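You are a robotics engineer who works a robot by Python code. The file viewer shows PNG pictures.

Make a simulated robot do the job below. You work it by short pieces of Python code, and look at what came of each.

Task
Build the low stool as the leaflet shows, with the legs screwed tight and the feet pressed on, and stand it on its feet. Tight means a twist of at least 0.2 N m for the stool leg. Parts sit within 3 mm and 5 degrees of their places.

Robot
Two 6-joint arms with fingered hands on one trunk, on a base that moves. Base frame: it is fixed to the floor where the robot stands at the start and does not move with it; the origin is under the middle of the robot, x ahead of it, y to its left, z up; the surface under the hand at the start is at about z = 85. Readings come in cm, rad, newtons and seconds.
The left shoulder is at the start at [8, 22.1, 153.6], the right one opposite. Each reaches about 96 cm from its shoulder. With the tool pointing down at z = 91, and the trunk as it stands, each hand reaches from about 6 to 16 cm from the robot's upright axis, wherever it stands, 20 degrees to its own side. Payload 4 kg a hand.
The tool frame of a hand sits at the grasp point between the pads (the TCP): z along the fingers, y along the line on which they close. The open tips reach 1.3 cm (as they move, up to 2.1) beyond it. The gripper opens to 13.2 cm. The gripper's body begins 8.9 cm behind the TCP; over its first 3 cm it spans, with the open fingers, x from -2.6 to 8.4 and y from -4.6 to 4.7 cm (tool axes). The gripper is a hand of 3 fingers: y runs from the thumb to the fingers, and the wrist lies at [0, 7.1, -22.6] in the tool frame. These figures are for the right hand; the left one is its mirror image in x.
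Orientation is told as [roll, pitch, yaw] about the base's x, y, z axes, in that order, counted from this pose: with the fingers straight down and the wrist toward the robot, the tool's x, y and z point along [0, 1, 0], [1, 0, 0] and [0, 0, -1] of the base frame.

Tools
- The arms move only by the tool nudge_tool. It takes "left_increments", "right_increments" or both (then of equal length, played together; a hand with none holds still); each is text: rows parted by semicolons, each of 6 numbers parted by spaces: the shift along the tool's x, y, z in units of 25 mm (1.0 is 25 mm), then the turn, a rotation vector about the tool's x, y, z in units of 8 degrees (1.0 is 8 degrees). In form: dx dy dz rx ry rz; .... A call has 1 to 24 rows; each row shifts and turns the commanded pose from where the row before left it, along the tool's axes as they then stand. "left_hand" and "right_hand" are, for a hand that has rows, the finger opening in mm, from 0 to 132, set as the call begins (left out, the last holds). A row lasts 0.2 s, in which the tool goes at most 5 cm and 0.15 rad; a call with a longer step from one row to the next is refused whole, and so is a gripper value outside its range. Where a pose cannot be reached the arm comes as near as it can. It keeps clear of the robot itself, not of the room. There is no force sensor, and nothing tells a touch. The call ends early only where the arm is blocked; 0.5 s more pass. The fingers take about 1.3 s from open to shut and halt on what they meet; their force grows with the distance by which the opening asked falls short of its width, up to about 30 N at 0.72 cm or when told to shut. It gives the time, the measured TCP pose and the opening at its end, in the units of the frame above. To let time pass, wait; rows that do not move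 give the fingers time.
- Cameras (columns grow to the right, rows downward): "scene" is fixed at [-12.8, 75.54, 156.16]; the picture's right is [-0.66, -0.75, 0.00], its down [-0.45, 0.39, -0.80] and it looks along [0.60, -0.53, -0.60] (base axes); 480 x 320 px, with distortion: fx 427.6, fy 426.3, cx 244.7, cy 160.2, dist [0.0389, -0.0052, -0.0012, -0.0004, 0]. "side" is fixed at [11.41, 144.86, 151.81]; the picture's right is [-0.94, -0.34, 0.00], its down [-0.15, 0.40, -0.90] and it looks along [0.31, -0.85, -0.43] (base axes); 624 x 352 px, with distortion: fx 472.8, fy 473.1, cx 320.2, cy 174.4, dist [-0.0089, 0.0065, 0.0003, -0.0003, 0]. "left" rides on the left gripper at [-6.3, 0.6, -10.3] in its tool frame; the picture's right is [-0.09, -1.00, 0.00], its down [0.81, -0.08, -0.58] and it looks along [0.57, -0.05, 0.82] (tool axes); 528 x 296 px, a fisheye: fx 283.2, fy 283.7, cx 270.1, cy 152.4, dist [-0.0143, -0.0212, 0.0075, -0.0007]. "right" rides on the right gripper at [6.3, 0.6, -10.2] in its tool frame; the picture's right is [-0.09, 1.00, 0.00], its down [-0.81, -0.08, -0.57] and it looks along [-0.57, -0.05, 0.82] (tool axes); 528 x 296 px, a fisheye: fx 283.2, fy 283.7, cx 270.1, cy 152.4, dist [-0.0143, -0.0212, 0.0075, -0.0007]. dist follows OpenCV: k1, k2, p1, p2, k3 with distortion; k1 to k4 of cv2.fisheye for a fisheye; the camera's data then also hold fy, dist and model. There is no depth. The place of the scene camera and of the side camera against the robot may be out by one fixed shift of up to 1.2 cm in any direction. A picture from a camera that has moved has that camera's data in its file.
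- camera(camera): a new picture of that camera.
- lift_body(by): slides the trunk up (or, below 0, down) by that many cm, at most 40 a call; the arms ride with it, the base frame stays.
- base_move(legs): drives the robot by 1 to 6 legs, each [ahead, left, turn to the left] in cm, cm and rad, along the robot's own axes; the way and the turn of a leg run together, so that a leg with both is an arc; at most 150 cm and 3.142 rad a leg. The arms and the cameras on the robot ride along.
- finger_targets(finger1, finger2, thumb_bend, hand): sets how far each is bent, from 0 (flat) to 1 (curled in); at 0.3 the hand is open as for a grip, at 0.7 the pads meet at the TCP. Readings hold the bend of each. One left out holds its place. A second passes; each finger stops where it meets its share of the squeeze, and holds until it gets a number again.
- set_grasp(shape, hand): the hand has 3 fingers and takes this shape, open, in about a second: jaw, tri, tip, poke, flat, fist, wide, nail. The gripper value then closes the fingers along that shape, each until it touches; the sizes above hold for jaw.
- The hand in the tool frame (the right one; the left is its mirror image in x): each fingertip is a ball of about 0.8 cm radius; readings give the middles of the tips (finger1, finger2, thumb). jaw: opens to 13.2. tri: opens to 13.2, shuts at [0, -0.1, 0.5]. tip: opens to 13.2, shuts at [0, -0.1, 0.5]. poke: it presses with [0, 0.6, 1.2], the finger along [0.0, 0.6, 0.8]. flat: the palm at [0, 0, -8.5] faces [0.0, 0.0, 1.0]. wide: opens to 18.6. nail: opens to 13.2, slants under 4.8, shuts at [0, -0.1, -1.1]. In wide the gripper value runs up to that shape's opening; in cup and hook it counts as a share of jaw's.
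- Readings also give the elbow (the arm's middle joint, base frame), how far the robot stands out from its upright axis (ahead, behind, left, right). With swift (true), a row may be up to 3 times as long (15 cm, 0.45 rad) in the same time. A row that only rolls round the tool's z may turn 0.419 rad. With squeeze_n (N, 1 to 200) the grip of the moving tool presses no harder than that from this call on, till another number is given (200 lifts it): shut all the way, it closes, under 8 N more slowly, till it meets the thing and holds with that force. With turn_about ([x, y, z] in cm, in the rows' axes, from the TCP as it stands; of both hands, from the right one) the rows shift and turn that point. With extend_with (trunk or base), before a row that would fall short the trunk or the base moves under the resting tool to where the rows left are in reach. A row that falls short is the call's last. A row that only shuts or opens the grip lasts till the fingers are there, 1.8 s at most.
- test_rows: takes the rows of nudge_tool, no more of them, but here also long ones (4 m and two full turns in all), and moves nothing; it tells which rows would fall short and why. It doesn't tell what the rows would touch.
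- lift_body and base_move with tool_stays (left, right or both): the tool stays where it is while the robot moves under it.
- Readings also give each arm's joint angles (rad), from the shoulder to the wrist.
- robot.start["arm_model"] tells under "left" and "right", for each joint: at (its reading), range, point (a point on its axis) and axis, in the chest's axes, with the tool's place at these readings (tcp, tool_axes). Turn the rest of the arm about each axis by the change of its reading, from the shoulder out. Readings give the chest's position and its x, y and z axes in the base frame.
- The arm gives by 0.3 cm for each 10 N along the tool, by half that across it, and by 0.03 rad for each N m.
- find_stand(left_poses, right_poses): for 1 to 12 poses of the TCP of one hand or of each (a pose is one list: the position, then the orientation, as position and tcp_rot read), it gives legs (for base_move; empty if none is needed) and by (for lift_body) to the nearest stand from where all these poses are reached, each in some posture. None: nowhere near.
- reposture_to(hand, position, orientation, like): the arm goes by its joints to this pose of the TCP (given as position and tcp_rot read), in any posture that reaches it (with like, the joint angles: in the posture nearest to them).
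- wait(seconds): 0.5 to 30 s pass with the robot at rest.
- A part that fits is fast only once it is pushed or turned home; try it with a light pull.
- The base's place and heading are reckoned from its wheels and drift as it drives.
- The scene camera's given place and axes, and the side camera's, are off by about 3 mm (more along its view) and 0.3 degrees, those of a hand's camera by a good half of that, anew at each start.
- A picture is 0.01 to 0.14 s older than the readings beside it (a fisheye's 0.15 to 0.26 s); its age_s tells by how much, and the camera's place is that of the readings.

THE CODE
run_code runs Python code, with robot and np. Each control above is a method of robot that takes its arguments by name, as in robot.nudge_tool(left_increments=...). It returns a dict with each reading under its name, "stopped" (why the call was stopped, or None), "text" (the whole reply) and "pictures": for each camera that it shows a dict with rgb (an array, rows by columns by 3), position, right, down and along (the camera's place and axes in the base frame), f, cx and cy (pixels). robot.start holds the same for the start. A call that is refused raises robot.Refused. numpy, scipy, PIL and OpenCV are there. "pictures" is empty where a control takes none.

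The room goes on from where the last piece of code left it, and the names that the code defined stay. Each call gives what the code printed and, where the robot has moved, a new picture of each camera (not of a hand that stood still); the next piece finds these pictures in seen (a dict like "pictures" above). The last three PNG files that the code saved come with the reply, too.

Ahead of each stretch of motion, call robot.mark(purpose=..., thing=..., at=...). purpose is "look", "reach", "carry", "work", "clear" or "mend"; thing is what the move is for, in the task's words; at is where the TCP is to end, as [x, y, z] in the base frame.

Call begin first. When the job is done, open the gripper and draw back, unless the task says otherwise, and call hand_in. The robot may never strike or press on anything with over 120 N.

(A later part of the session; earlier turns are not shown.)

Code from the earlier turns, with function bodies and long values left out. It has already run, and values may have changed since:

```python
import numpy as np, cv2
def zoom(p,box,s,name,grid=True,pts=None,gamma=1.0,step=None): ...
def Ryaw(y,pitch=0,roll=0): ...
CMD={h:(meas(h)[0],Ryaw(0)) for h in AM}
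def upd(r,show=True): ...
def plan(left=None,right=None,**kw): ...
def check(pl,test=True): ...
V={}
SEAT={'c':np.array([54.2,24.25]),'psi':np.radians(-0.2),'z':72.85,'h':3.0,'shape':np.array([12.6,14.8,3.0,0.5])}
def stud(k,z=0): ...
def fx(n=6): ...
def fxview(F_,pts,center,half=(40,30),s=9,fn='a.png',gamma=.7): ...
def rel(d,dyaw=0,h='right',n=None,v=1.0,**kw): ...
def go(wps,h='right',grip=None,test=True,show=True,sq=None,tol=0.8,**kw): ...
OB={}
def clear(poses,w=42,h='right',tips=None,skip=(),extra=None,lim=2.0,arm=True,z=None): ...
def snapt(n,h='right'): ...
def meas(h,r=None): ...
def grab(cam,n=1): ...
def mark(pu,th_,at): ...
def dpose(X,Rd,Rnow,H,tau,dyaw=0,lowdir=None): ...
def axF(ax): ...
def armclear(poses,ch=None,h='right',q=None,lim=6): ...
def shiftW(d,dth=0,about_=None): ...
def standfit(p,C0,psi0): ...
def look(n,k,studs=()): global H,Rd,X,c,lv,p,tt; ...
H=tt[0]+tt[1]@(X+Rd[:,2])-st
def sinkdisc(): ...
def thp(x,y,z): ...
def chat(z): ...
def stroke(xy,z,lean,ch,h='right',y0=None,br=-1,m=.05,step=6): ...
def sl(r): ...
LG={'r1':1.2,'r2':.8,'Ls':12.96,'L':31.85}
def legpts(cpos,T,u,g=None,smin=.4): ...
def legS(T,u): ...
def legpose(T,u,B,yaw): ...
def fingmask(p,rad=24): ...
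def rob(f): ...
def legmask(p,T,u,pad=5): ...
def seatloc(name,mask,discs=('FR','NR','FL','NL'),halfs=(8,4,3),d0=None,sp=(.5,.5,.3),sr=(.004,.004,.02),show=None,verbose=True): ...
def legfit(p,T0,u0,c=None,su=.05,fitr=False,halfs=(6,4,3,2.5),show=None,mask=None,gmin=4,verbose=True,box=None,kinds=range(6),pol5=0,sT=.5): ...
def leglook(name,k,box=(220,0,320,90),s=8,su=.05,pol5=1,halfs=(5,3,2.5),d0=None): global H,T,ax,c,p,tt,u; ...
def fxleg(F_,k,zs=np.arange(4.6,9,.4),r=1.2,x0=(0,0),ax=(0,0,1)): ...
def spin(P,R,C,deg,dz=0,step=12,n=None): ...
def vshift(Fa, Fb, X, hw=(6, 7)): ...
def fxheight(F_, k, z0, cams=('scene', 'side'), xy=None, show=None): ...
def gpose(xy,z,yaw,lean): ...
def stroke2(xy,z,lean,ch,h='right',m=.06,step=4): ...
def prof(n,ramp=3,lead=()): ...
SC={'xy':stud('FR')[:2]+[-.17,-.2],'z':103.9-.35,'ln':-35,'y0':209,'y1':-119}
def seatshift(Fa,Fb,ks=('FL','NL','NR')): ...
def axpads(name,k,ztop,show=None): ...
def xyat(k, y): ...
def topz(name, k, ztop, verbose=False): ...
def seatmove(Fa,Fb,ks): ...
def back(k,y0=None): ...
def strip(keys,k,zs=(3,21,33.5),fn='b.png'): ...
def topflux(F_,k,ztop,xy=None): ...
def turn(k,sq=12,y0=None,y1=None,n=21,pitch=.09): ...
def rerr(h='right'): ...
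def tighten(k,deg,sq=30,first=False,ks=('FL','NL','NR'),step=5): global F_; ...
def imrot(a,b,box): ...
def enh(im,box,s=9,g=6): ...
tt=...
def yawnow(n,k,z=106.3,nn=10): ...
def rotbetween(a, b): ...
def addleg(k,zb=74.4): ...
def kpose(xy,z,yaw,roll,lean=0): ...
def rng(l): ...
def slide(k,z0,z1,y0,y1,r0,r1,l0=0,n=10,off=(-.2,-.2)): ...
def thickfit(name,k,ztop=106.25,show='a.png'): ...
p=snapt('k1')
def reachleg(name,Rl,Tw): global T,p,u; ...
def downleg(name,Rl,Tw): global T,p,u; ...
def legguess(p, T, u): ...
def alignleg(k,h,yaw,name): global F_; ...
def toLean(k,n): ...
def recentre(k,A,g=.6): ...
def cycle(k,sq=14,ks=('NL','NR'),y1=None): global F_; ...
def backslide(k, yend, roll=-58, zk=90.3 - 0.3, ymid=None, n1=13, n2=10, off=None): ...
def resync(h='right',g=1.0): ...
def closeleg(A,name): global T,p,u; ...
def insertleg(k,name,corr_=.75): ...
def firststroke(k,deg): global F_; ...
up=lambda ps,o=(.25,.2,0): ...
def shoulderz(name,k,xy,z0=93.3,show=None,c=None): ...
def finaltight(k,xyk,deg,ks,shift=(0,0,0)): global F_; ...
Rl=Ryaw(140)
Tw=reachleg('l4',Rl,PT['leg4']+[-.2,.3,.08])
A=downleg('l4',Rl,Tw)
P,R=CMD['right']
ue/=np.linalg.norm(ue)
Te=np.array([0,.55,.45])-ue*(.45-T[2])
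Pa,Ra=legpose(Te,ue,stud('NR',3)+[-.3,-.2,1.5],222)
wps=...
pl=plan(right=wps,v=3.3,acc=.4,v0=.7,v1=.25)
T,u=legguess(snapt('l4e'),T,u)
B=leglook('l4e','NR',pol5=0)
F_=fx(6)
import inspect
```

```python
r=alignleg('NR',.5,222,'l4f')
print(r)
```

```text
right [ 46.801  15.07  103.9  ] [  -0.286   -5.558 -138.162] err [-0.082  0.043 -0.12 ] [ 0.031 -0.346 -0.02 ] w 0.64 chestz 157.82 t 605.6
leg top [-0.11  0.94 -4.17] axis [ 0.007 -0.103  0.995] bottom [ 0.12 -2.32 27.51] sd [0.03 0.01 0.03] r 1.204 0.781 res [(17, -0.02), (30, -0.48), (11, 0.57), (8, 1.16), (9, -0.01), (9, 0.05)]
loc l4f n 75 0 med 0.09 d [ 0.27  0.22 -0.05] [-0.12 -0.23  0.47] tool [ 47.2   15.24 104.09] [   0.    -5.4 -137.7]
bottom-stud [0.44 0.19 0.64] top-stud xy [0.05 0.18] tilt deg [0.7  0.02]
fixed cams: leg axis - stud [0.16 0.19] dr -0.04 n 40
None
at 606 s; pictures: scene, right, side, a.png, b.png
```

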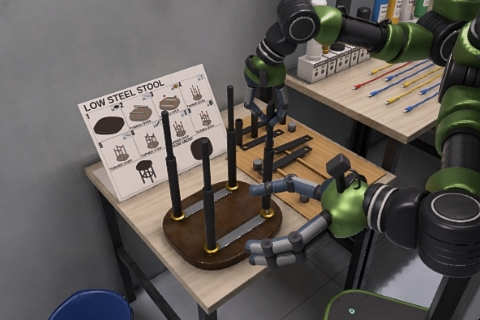

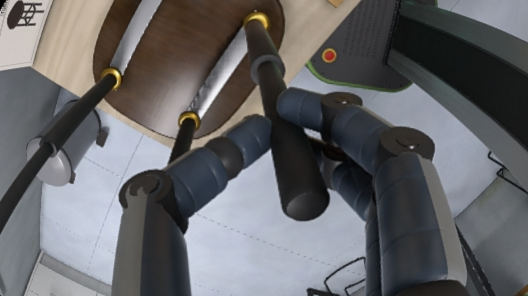

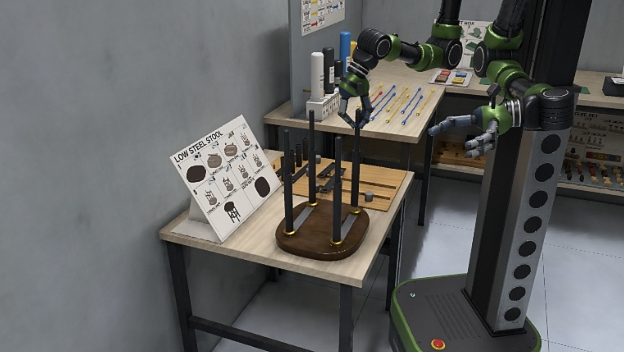

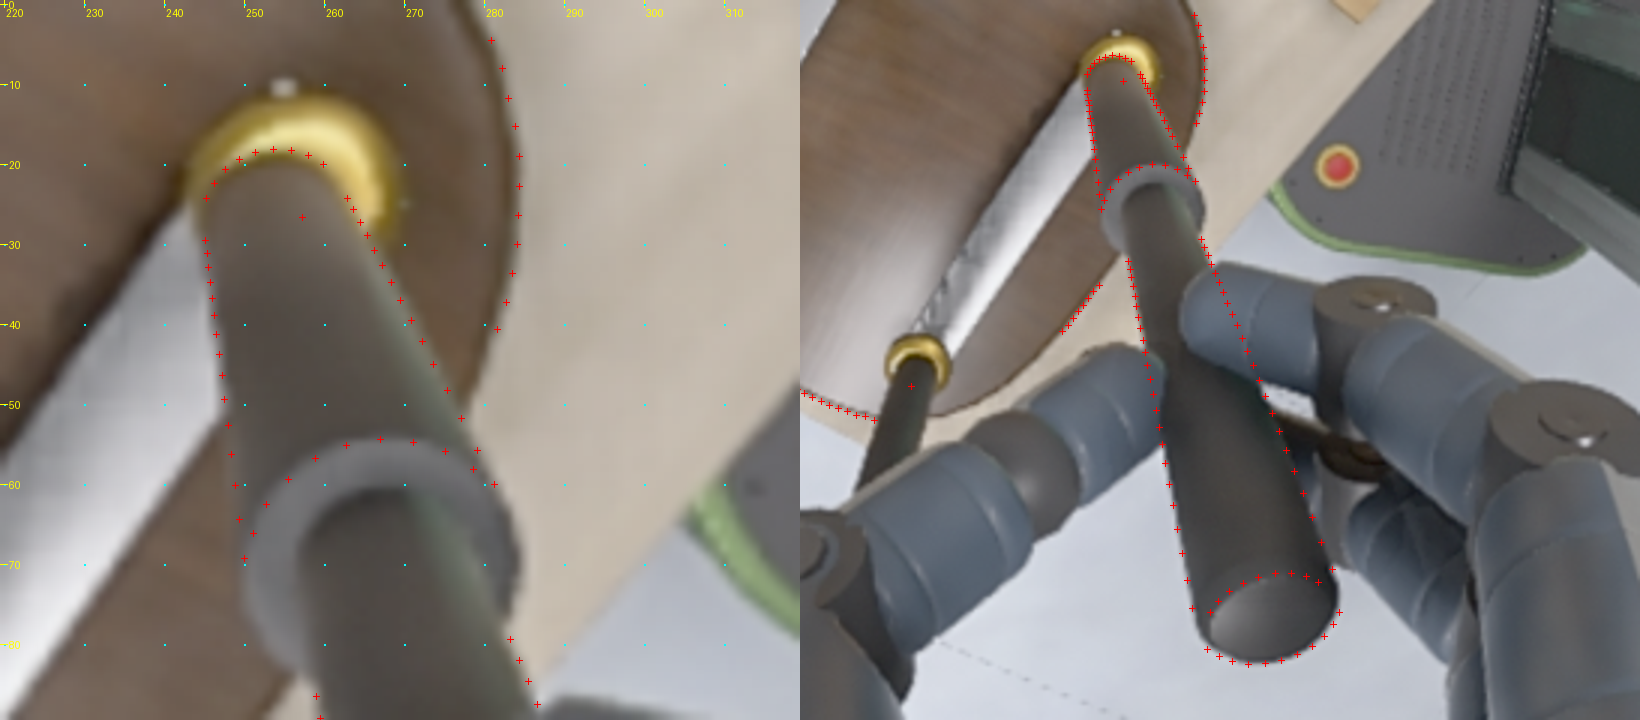

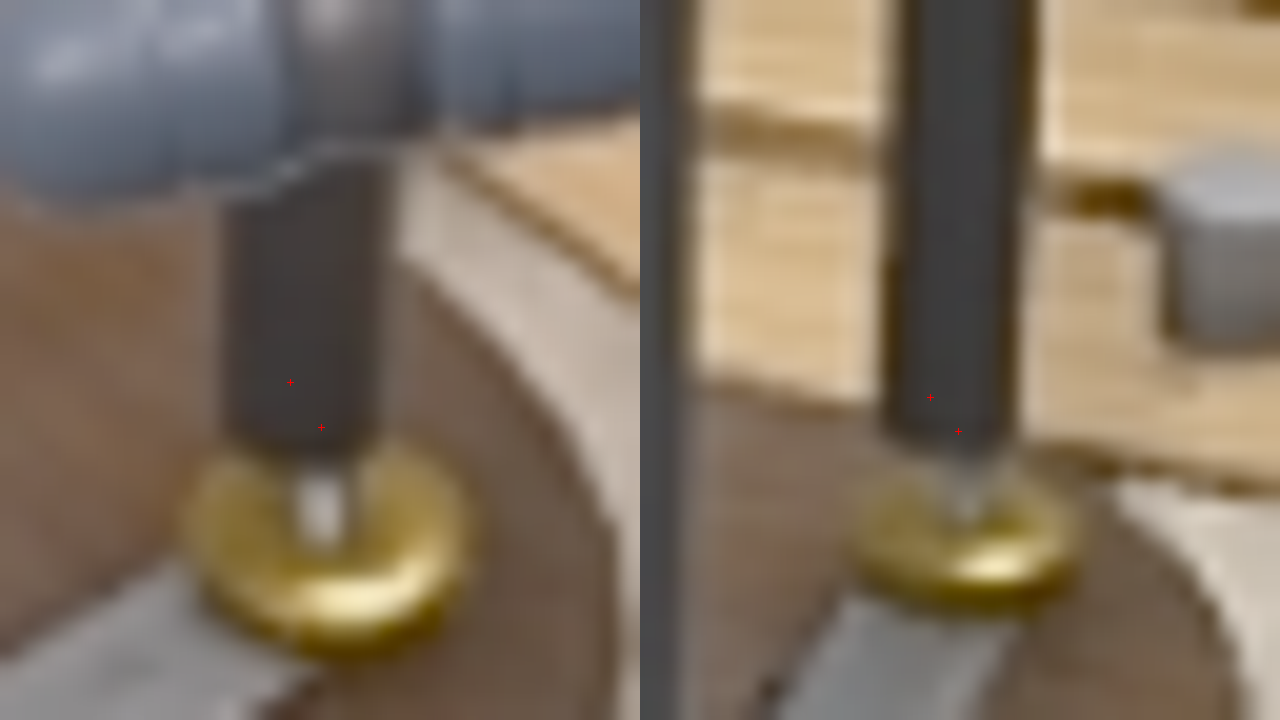

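```python
T,u,tt,H=leglook('l4g','NR')
```

```text
leg top [-0.11  0.94 -4.17] axis [ 0.007 -0.103  0.995] bottom [ 0.12 -2.33 27.51] sd [0.03 0.01 0.03] r 1.203 0.781 res [(17, -0.02), (30, -0.49), (11, 0.57), (8, 1.14), (9, -0.01), (9, 0.03)]
loc l4g n 75 0 med 0.10 d [ 0.27  0.22 -0.05] [-0.12 -0.23  0.47] tool [ 47.2   15.24 104.09] [   0.    -5.4 -137.7]
bottom-stud [0.44 0.19 0.64] top-stud xy [0.04 0.18] tilt deg [0.71 0.02]
Traceback (most recent call last):
  File "code270", line 1, in <module>
    T,u,tt,H=leglook('l4g','NR')
    ^^^^^^^^
ValueError: not enough values to unpack (expected 4, got 3)
at 606 s; pictures: a.png
```

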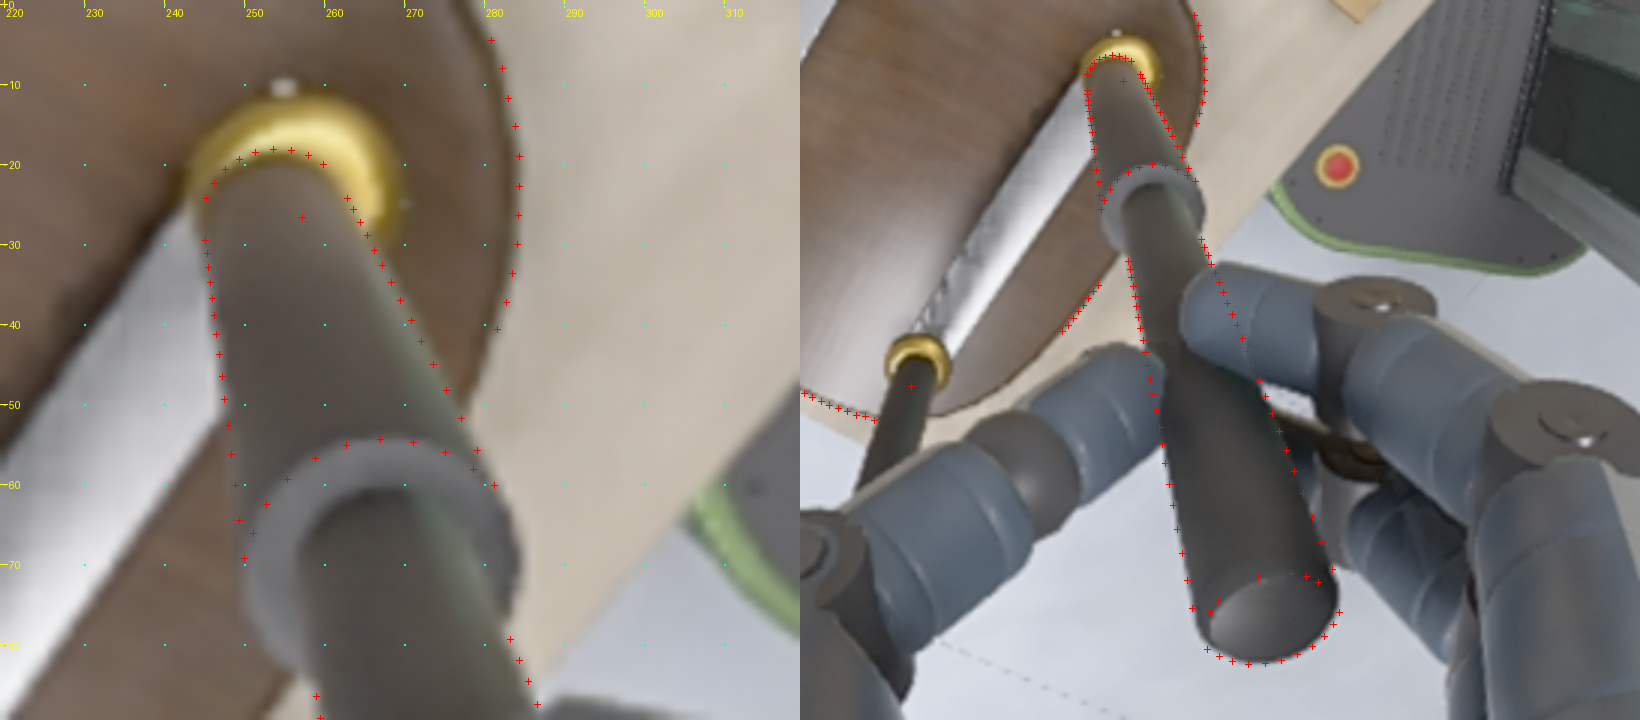

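```python
rel([-0.36,-0.2,-0.15],v=.15)
T,u,tt=leglook('l4h','NR')
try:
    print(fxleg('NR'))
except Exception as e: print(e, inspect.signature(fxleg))
```

```text
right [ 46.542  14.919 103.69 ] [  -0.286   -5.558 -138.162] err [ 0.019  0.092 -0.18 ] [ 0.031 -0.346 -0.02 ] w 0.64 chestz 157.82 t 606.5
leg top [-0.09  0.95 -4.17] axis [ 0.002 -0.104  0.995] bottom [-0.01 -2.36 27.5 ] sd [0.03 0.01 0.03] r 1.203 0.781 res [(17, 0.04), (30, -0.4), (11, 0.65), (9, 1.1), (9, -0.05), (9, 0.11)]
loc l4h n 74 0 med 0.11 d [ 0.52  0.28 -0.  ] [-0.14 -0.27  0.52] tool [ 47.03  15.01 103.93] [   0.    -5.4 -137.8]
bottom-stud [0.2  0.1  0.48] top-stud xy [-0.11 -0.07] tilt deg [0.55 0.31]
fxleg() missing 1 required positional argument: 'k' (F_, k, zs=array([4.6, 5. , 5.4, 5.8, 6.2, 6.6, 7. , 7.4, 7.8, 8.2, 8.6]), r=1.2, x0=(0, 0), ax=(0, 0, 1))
at 606 s; pictures: scene, right, side, a.png
```

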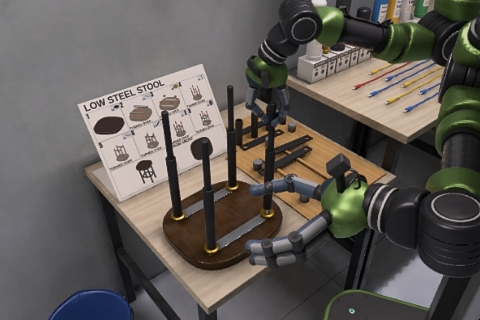

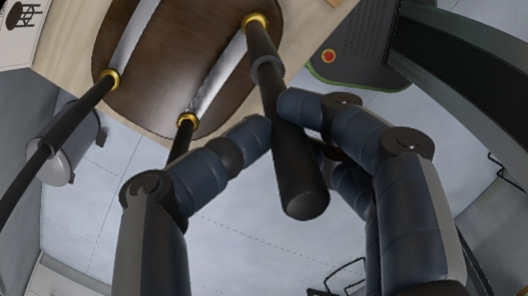

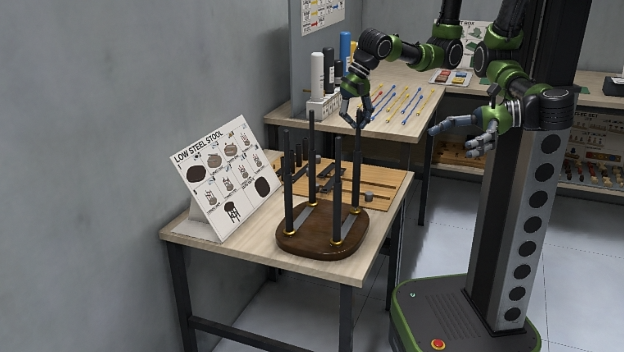

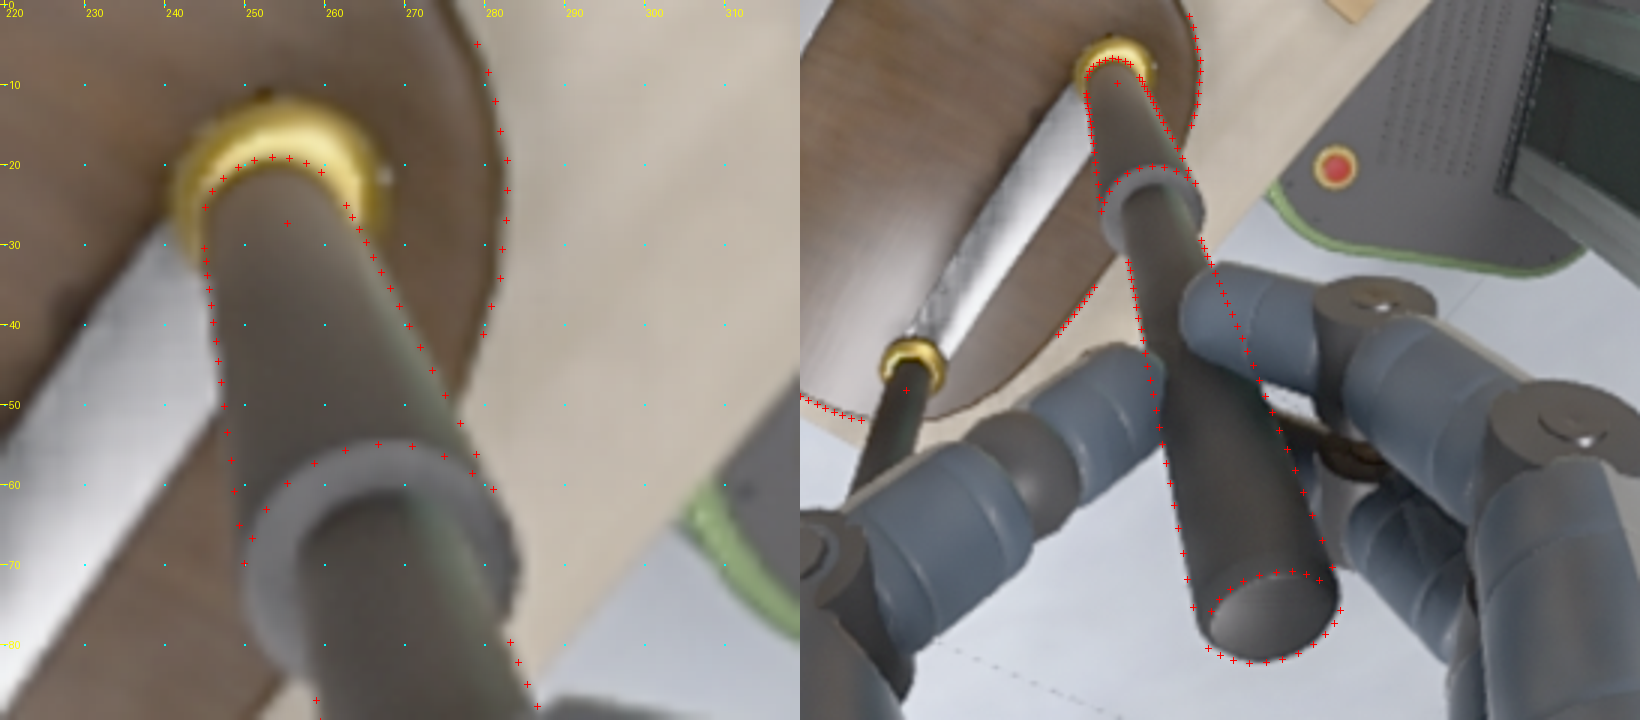

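```python
F_=fx(6); print(fxleg(F_,'NR'))
r=insertleg('NR','l4i'); print(r)
```

```text
fixed cams: leg axis - stud [-0.06 -0.11] dr -0.02 n 43
[-0.056 -0.109]
right [ 46.301  14.999 103.52 ] [  -0.458   -5.329 -138.105] err [-0.073  0.244  0.625] [ 0.311 -0.402  0.021] w 0.66 chestz 157.89 t 607.9
z error grew by 0.81
Traceback (most recent call last):
  File "code272", line 2, in <module>
    r=insertleg('NR','l4i'); print(r)
  File "code254", line 5, in insertleg
    B=leglook(name,k)
  File "code198", line 23, in leglook
    p=snapt(name);T,u=legfit(p,T,u,mask=fingmask(p),su=su,pol5=pol5,halfs=halfs);c,tt=seatloc(name,legmask(p,T,u),discs=(),d0=d0)
                      ~~~~~~^^^^^^^^^^^^^^^^^^^^^^^^^^^^^^^^^^^^^^^^^^^^^^^^^^^^
  File "code198", line 2, in legfit
    c=c or toolcam(p);u0=np.array(u0,float);u0/=np.linalg.norm(u0);e1=np.cross(u0,[.1,1,0]);e1/=np.linalg.norm(e1);e2=np.cross(u0,e1);x=np.r_[T0,0,0,0,0,0,0]
                                                                      ~~~~~~~~^^^^^^^^^^^^^
ValueError: At least one array has zero dimension
at 608 s; pictures: scene, side
```

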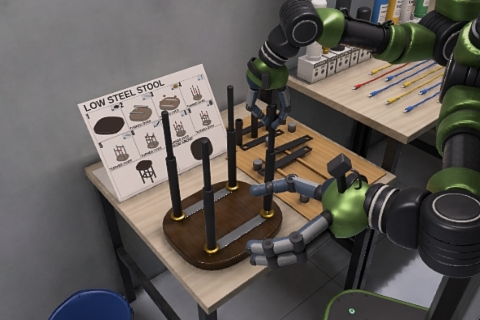

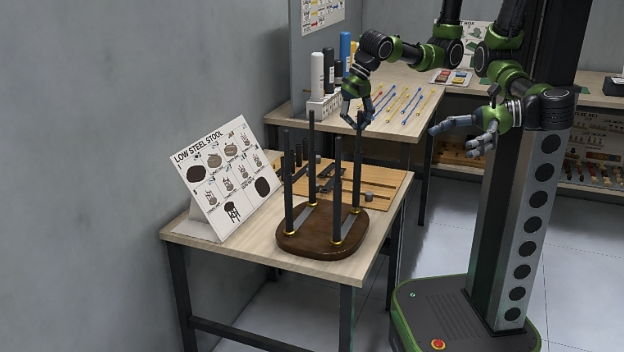

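```python
print(T,u,tt,H)
T=np.array([-0.09,0.95,-4.17]);u=np.array([0.002,-0.104,0.995])
B=leglook('l4j','NR')
print(CMD['right'][0],meas('right')[0])
F_=fx(8); print(fxleg(F_,'NR'))
import dis
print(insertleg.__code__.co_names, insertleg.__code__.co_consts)
```

```text
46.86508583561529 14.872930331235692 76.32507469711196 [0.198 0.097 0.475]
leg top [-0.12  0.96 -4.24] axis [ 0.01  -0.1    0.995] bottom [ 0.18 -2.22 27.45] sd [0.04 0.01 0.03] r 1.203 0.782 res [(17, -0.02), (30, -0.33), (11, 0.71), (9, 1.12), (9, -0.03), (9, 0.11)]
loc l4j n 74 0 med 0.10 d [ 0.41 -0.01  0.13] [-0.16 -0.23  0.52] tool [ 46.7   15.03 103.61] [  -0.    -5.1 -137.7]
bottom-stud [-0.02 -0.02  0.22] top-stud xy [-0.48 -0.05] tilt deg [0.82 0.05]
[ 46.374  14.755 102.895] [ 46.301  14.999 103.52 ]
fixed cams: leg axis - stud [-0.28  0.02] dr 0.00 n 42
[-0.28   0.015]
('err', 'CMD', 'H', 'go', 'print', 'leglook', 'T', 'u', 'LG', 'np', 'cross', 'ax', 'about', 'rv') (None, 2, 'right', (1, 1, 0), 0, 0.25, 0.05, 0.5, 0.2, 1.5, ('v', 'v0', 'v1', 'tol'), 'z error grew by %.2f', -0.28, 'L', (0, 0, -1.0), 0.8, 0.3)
at 608 s; pictures: a.png
```

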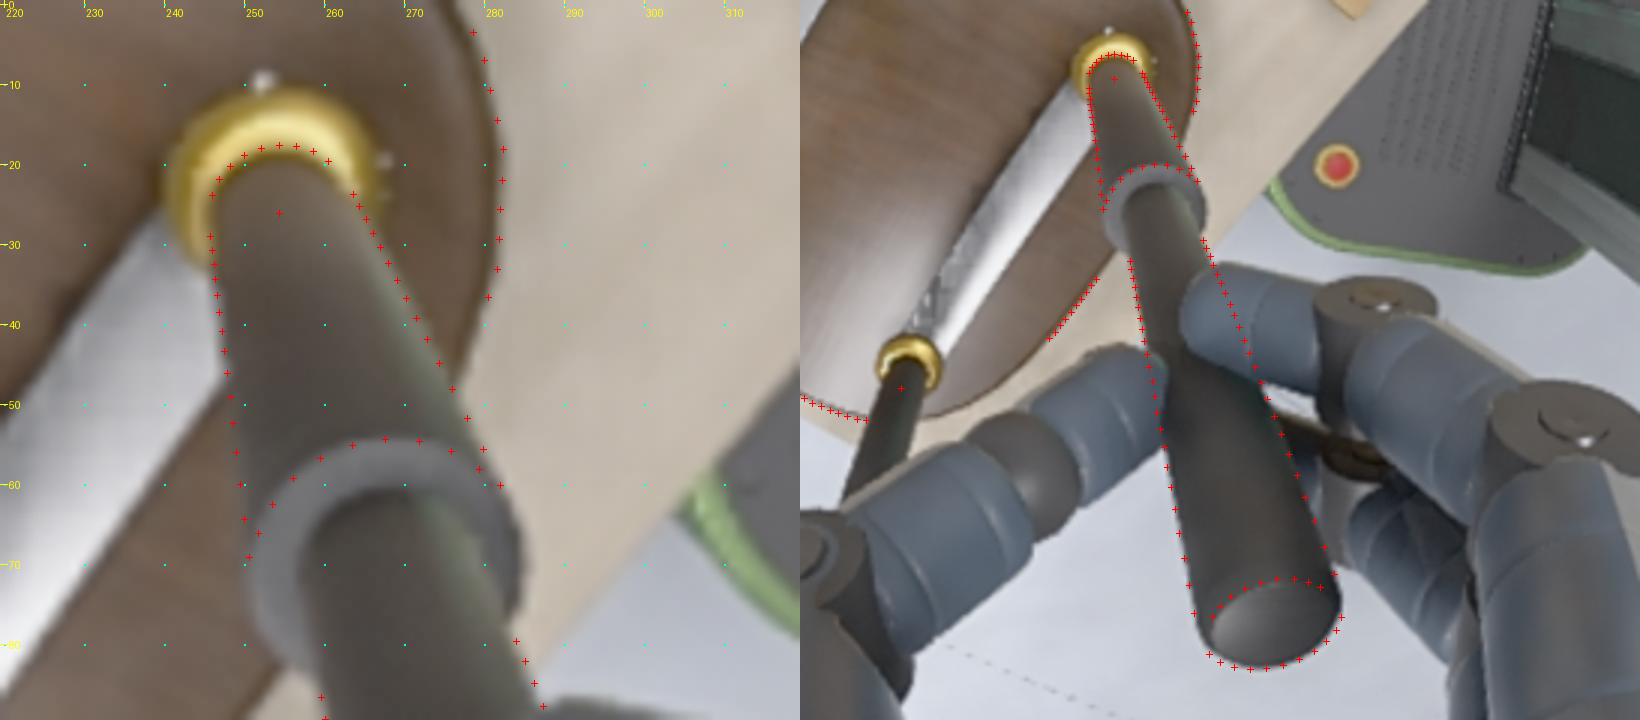

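```python
F_=fx(12)
for k in ['NR','NL','FR','FL']:
    print(k,end=' ');fxleg(F_,k)
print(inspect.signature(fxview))
fxview(F_,[stud('NR',75.85)],stud('NR',75.5),16,20,'b.png')
print(stud('NR'),SEAT, LG)
p=V['l4j']
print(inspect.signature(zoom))
zoom(p['rgb'],(232,2,282,42),24).save('a.png') if hasattr(zoom(p['rgb'],(232,2,282,42),24),'save') else None
```

```text
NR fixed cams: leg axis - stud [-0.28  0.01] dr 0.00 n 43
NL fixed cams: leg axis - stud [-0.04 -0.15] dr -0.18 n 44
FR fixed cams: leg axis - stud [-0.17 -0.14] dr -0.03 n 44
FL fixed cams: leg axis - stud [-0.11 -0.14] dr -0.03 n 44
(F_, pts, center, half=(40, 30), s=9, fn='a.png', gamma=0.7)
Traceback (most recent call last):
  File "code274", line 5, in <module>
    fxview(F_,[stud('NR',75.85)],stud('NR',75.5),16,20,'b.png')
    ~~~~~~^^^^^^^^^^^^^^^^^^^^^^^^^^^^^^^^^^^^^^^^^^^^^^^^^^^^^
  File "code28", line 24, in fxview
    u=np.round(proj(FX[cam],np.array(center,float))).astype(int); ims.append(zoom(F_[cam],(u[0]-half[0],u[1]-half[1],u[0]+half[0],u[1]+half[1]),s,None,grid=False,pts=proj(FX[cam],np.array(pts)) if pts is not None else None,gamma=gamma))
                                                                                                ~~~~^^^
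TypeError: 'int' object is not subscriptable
at 608 s; pictures: none, as the robot has not moved
```

```python
s0=stud('NR',75.85)+np.array([-0.13,-0.14,0])
fxview(F_,[s0,s0-[0,0,1.5]],stud('NR',75.5),(16,16),22,'b.png')
print(stud('NR',75.85),SEAT, LG)
p=V['l4j']
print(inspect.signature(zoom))
zoom(p['rgb'],(232,2,282,42),24,'a.png')
```

```text
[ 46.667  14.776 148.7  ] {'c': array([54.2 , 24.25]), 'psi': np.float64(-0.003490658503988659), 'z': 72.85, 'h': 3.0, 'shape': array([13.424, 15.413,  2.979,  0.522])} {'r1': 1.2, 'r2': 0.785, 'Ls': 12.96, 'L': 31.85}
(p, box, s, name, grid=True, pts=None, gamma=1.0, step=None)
at 608 s; pictures: b.png, a.png
```

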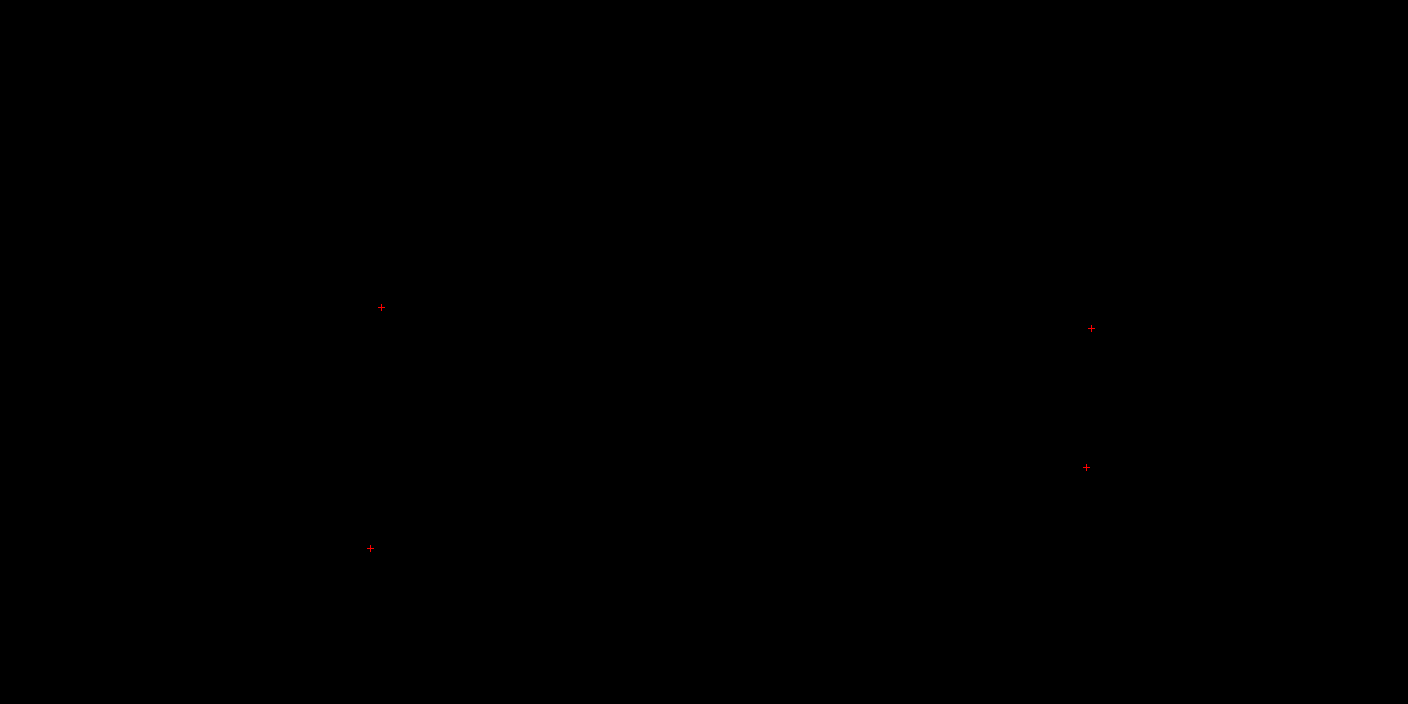

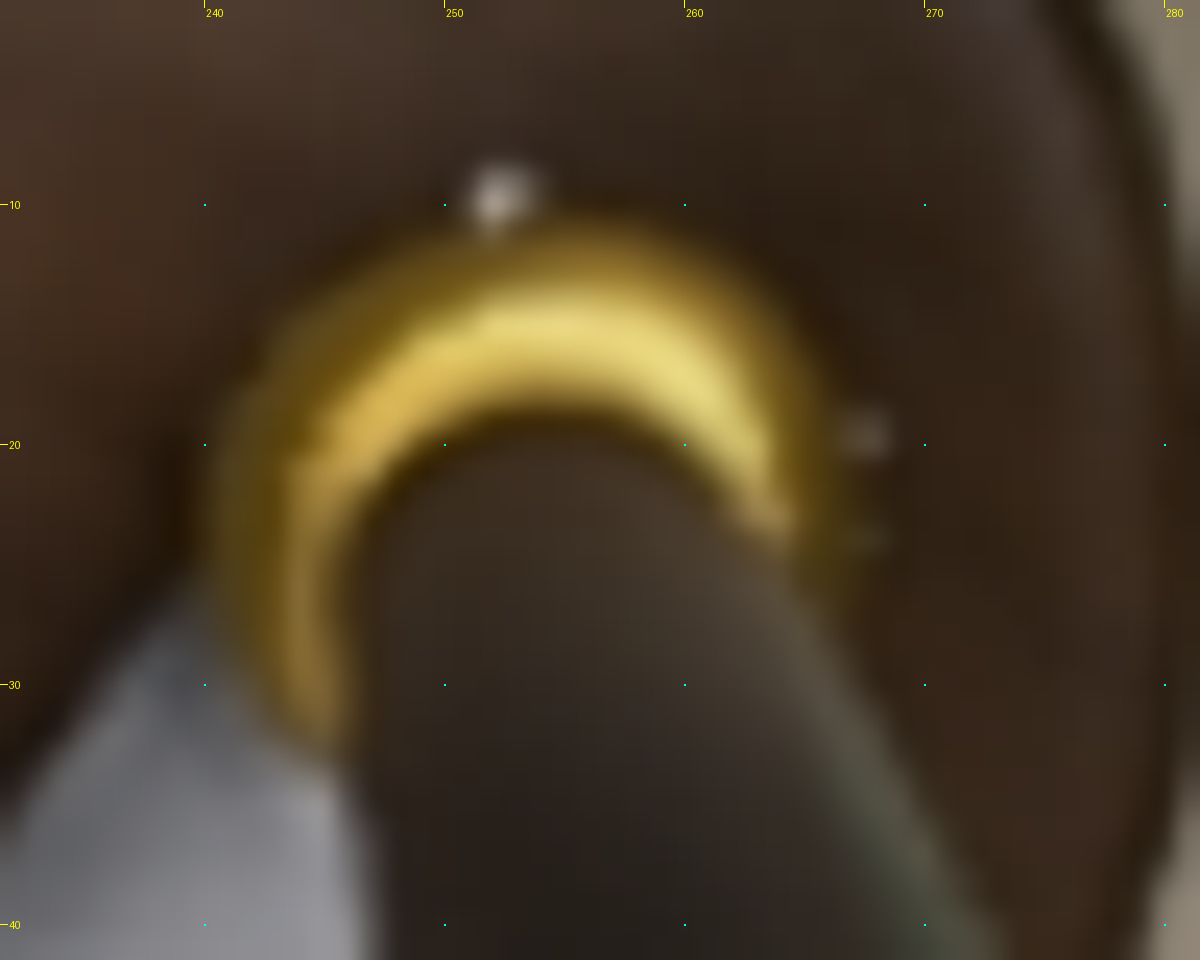

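```python
s0=stud('NR',3.0)+np.array([-0.13,-0.14,0])
ring=[s0+1.2*np.array([np.cos(a),np.sin(a),0]) for a in np.linspace(0,2*np.pi,16,endpoint=False)]
fxview(F_,[s0,s0-[0,0,1.5]]+ring,s0,(16,16),22,'b.png')
```

```text
at 608 s; pictures: b.png
```

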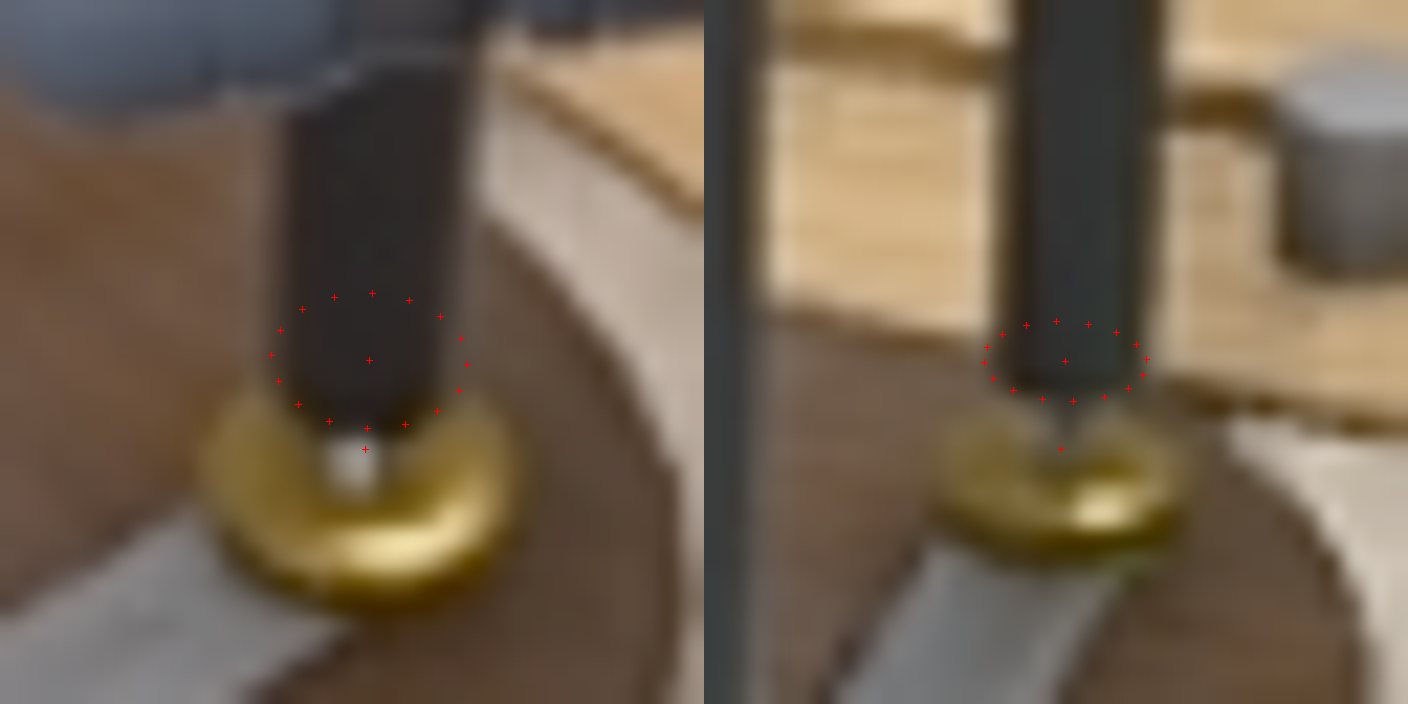

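```python
mark('mend','leg',[46.5,14.8,103.8])
rel([0.13,0.0,0.95],v=.15)
B=leglook('l4k','NR')
F_=fx(10); fxleg(F_,'NR')
fxview(F_,[s0,s0-[0,0,1.5]]+ring,s0,(16,16),22,'b.png')
```

```text
right [ 46.452  14.859 103.71 ] [  -0.286   -5.443 -138.162] err [-0.052  0.105 -0.135] [ 0.107 -0.431 -0.02 ] w 0.66 chestz 157.86 t 609.6
leg top [-0.1   1.   -4.18] axis [ 0.006 -0.112  0.994] bottom [ 0.09 -2.56 27.47] sd [0.03 0.01 0.03] r 1.203 0.781 res [(17, -0.04), (30, -0.37), (11, 0.52), (9, 1.21), (9, -0.08), (9, 0.14)]
loc l4k n 74 0 med 0.11 d [0.29 0.07 0.01] [-0.13 -0.28  0.49] tool [ 46.78  14.84 103.72] [  -0.    -5.4 -137.7]
bottom-stud [ 0.15 -0.    0.28] top-stud xy [-0.4  -0.27] tilt deg [0.99 0.47]
fixed cams: leg axis - stud [-0.07  0.03] dr -0.02 n 44
at 610 s; pictures: scene, side, a.png, b.png
```

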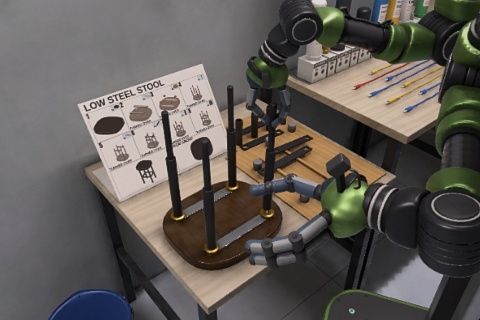

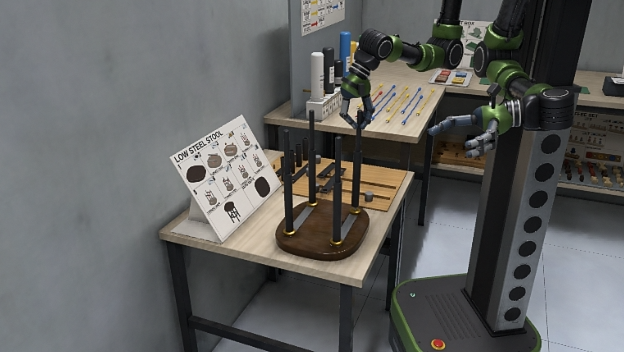

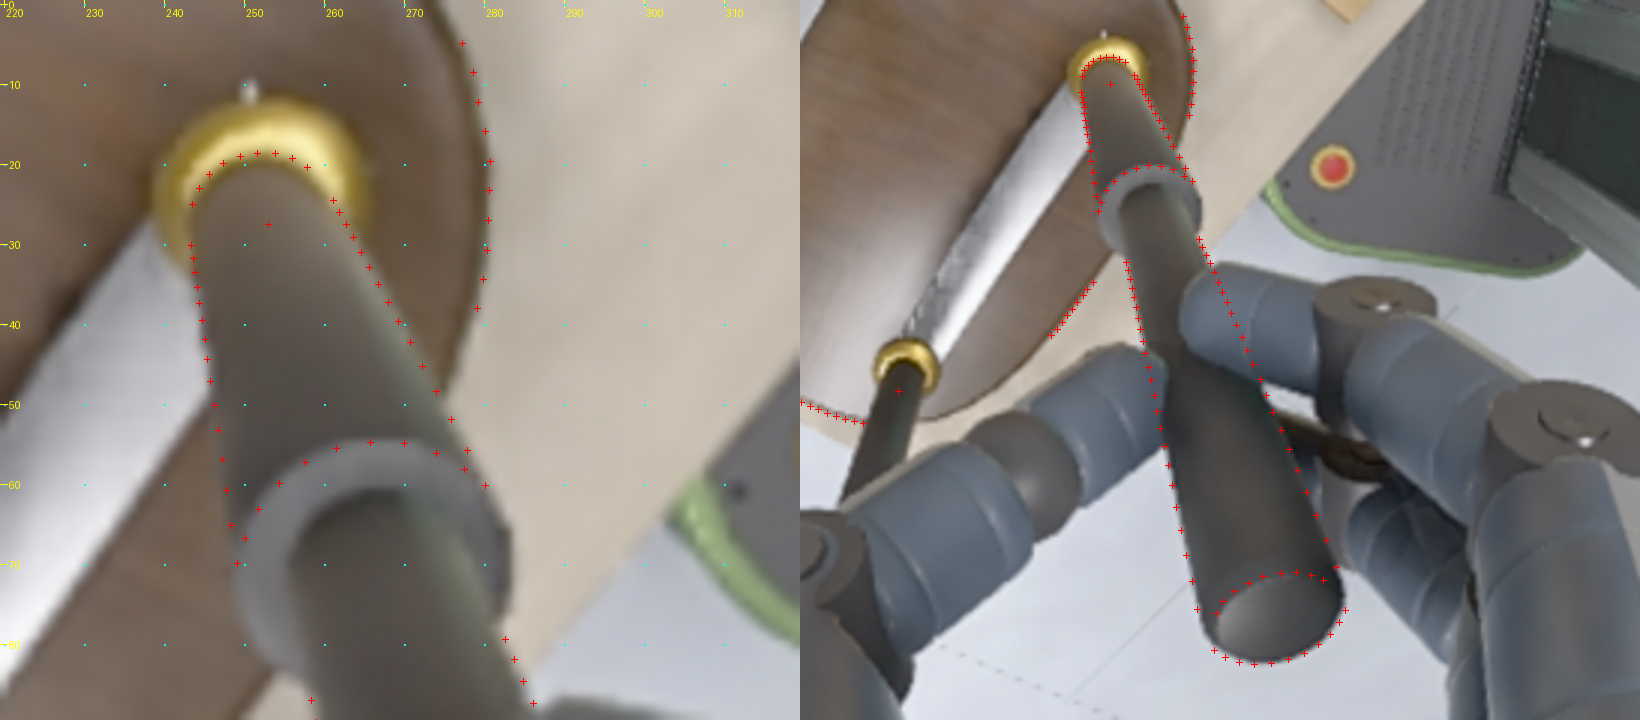

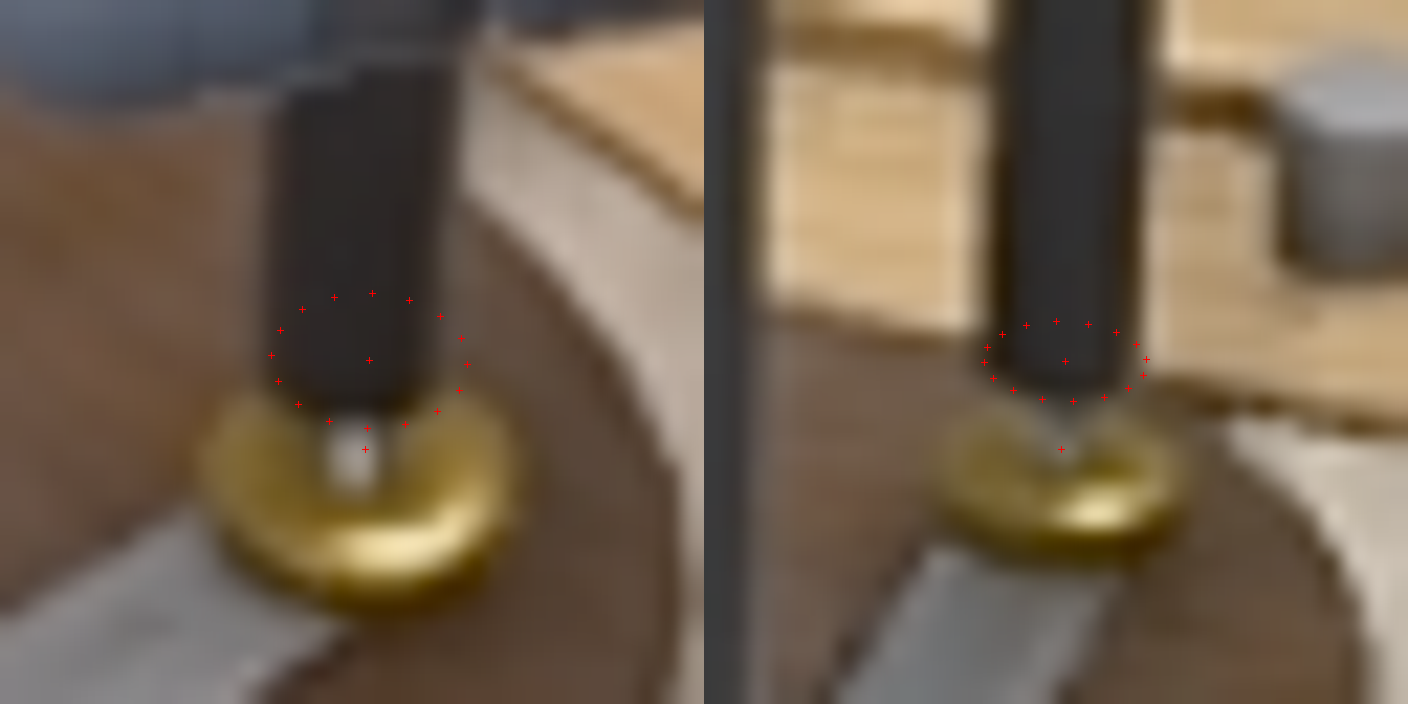

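```python
print([k for k in V if k[0]=='l'])
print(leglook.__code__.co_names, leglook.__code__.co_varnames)
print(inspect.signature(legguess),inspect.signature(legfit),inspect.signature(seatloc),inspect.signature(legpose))
import dis
dis.dis(leglook)
```

```text
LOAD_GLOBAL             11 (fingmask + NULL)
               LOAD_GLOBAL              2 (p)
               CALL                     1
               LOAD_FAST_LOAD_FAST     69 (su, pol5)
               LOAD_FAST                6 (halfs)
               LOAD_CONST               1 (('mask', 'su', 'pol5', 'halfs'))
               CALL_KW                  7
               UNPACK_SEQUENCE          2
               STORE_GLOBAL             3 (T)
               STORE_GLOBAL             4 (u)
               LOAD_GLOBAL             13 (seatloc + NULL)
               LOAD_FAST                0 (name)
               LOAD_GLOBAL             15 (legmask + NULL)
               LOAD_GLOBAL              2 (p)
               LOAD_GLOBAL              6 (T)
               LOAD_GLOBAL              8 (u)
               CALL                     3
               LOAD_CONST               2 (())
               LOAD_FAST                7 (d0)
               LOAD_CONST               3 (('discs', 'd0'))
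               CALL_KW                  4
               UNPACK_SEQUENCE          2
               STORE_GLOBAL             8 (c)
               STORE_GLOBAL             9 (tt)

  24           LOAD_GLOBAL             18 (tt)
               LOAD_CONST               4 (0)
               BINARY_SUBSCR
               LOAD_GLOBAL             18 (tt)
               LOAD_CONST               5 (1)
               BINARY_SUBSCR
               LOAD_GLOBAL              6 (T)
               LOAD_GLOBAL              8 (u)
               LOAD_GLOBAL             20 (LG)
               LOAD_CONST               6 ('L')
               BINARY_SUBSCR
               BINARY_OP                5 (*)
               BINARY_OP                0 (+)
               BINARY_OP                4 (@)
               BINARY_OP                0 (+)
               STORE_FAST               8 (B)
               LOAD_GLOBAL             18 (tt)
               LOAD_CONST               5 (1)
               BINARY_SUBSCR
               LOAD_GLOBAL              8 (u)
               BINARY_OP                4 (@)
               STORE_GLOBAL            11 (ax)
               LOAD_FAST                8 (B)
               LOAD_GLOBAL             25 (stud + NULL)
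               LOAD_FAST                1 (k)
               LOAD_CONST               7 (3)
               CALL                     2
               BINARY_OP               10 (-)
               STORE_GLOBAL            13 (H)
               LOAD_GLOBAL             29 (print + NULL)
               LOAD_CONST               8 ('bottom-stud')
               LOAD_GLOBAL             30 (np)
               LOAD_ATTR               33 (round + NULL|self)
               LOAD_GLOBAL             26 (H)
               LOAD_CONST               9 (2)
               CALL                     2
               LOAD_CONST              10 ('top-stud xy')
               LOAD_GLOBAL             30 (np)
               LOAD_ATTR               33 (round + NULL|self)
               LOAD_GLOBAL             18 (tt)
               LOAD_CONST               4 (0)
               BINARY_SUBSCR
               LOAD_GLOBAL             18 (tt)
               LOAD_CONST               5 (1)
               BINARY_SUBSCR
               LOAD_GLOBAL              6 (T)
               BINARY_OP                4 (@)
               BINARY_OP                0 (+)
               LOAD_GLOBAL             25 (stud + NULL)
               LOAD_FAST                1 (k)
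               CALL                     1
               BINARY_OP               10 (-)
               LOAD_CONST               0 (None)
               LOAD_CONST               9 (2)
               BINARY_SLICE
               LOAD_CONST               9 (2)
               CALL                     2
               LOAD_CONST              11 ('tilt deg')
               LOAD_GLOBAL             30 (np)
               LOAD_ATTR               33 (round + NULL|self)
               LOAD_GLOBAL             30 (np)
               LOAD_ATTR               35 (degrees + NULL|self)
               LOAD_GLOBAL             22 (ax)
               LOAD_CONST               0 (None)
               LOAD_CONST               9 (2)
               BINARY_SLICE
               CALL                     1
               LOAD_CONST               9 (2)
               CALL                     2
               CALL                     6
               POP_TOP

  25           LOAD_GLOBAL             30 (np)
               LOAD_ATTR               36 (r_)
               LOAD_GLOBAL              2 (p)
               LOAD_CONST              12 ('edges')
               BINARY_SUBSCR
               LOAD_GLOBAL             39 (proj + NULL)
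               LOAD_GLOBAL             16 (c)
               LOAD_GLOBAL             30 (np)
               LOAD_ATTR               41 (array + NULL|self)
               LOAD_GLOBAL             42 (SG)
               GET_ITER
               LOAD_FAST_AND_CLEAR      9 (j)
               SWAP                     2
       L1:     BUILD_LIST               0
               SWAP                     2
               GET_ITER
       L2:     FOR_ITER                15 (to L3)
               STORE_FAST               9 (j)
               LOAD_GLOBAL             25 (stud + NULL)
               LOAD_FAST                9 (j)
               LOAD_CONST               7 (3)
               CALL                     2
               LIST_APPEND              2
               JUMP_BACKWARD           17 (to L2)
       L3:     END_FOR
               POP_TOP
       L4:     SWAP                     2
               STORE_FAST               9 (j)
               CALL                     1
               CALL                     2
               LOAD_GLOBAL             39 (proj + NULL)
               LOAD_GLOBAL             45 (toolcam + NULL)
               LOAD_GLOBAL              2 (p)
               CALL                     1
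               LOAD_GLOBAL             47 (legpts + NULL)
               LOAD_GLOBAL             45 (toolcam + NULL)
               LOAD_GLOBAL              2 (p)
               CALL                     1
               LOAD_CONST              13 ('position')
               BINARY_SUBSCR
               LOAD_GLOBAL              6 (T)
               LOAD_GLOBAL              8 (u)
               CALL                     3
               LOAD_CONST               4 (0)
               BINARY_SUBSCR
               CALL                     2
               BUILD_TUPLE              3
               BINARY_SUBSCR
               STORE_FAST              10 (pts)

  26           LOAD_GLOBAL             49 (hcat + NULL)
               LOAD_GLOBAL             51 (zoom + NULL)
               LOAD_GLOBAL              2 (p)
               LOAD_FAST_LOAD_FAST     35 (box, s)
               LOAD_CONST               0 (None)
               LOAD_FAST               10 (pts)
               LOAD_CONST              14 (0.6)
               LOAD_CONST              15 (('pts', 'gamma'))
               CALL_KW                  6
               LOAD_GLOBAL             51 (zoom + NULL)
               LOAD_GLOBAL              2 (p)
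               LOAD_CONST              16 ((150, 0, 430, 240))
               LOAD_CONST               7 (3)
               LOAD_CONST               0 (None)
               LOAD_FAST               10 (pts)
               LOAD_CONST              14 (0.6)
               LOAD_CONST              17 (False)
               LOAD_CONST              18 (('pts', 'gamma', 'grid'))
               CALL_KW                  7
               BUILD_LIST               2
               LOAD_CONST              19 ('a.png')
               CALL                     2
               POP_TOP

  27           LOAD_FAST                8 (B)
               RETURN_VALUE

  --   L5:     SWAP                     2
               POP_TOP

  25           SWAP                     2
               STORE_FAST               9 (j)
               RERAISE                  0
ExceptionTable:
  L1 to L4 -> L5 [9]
at 610 s; pictures: none, as the robot has not moved
```

```python
ks=[k for k in V if k[0]=='l']
for k in ks:
    p=V[k]; 
    print(k, {a:(np.round(p[a],2) if a in('P',) else None) for a in ('P',) if a in p}, list(p.keys()) if k==ks[0] else '')
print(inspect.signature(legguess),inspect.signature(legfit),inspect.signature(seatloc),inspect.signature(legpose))
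```

```text
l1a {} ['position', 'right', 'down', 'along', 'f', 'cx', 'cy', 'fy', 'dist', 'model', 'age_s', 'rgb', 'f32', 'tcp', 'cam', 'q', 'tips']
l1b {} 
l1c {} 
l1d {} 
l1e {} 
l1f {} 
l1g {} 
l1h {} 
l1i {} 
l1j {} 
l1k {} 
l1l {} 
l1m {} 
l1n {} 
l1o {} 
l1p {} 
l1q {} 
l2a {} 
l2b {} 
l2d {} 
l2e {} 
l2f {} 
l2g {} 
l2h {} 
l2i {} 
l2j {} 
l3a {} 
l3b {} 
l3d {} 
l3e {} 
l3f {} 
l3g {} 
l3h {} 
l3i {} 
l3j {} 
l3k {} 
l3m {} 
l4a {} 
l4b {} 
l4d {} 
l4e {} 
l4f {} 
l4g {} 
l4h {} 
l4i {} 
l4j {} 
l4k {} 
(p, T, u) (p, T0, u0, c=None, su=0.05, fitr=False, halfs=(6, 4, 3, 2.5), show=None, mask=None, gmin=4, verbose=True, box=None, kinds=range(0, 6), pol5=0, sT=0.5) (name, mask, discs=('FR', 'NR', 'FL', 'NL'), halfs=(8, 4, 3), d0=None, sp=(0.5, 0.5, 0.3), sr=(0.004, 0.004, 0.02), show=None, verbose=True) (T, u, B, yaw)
at 610 s; pictures: none, as the robot has not moved
```

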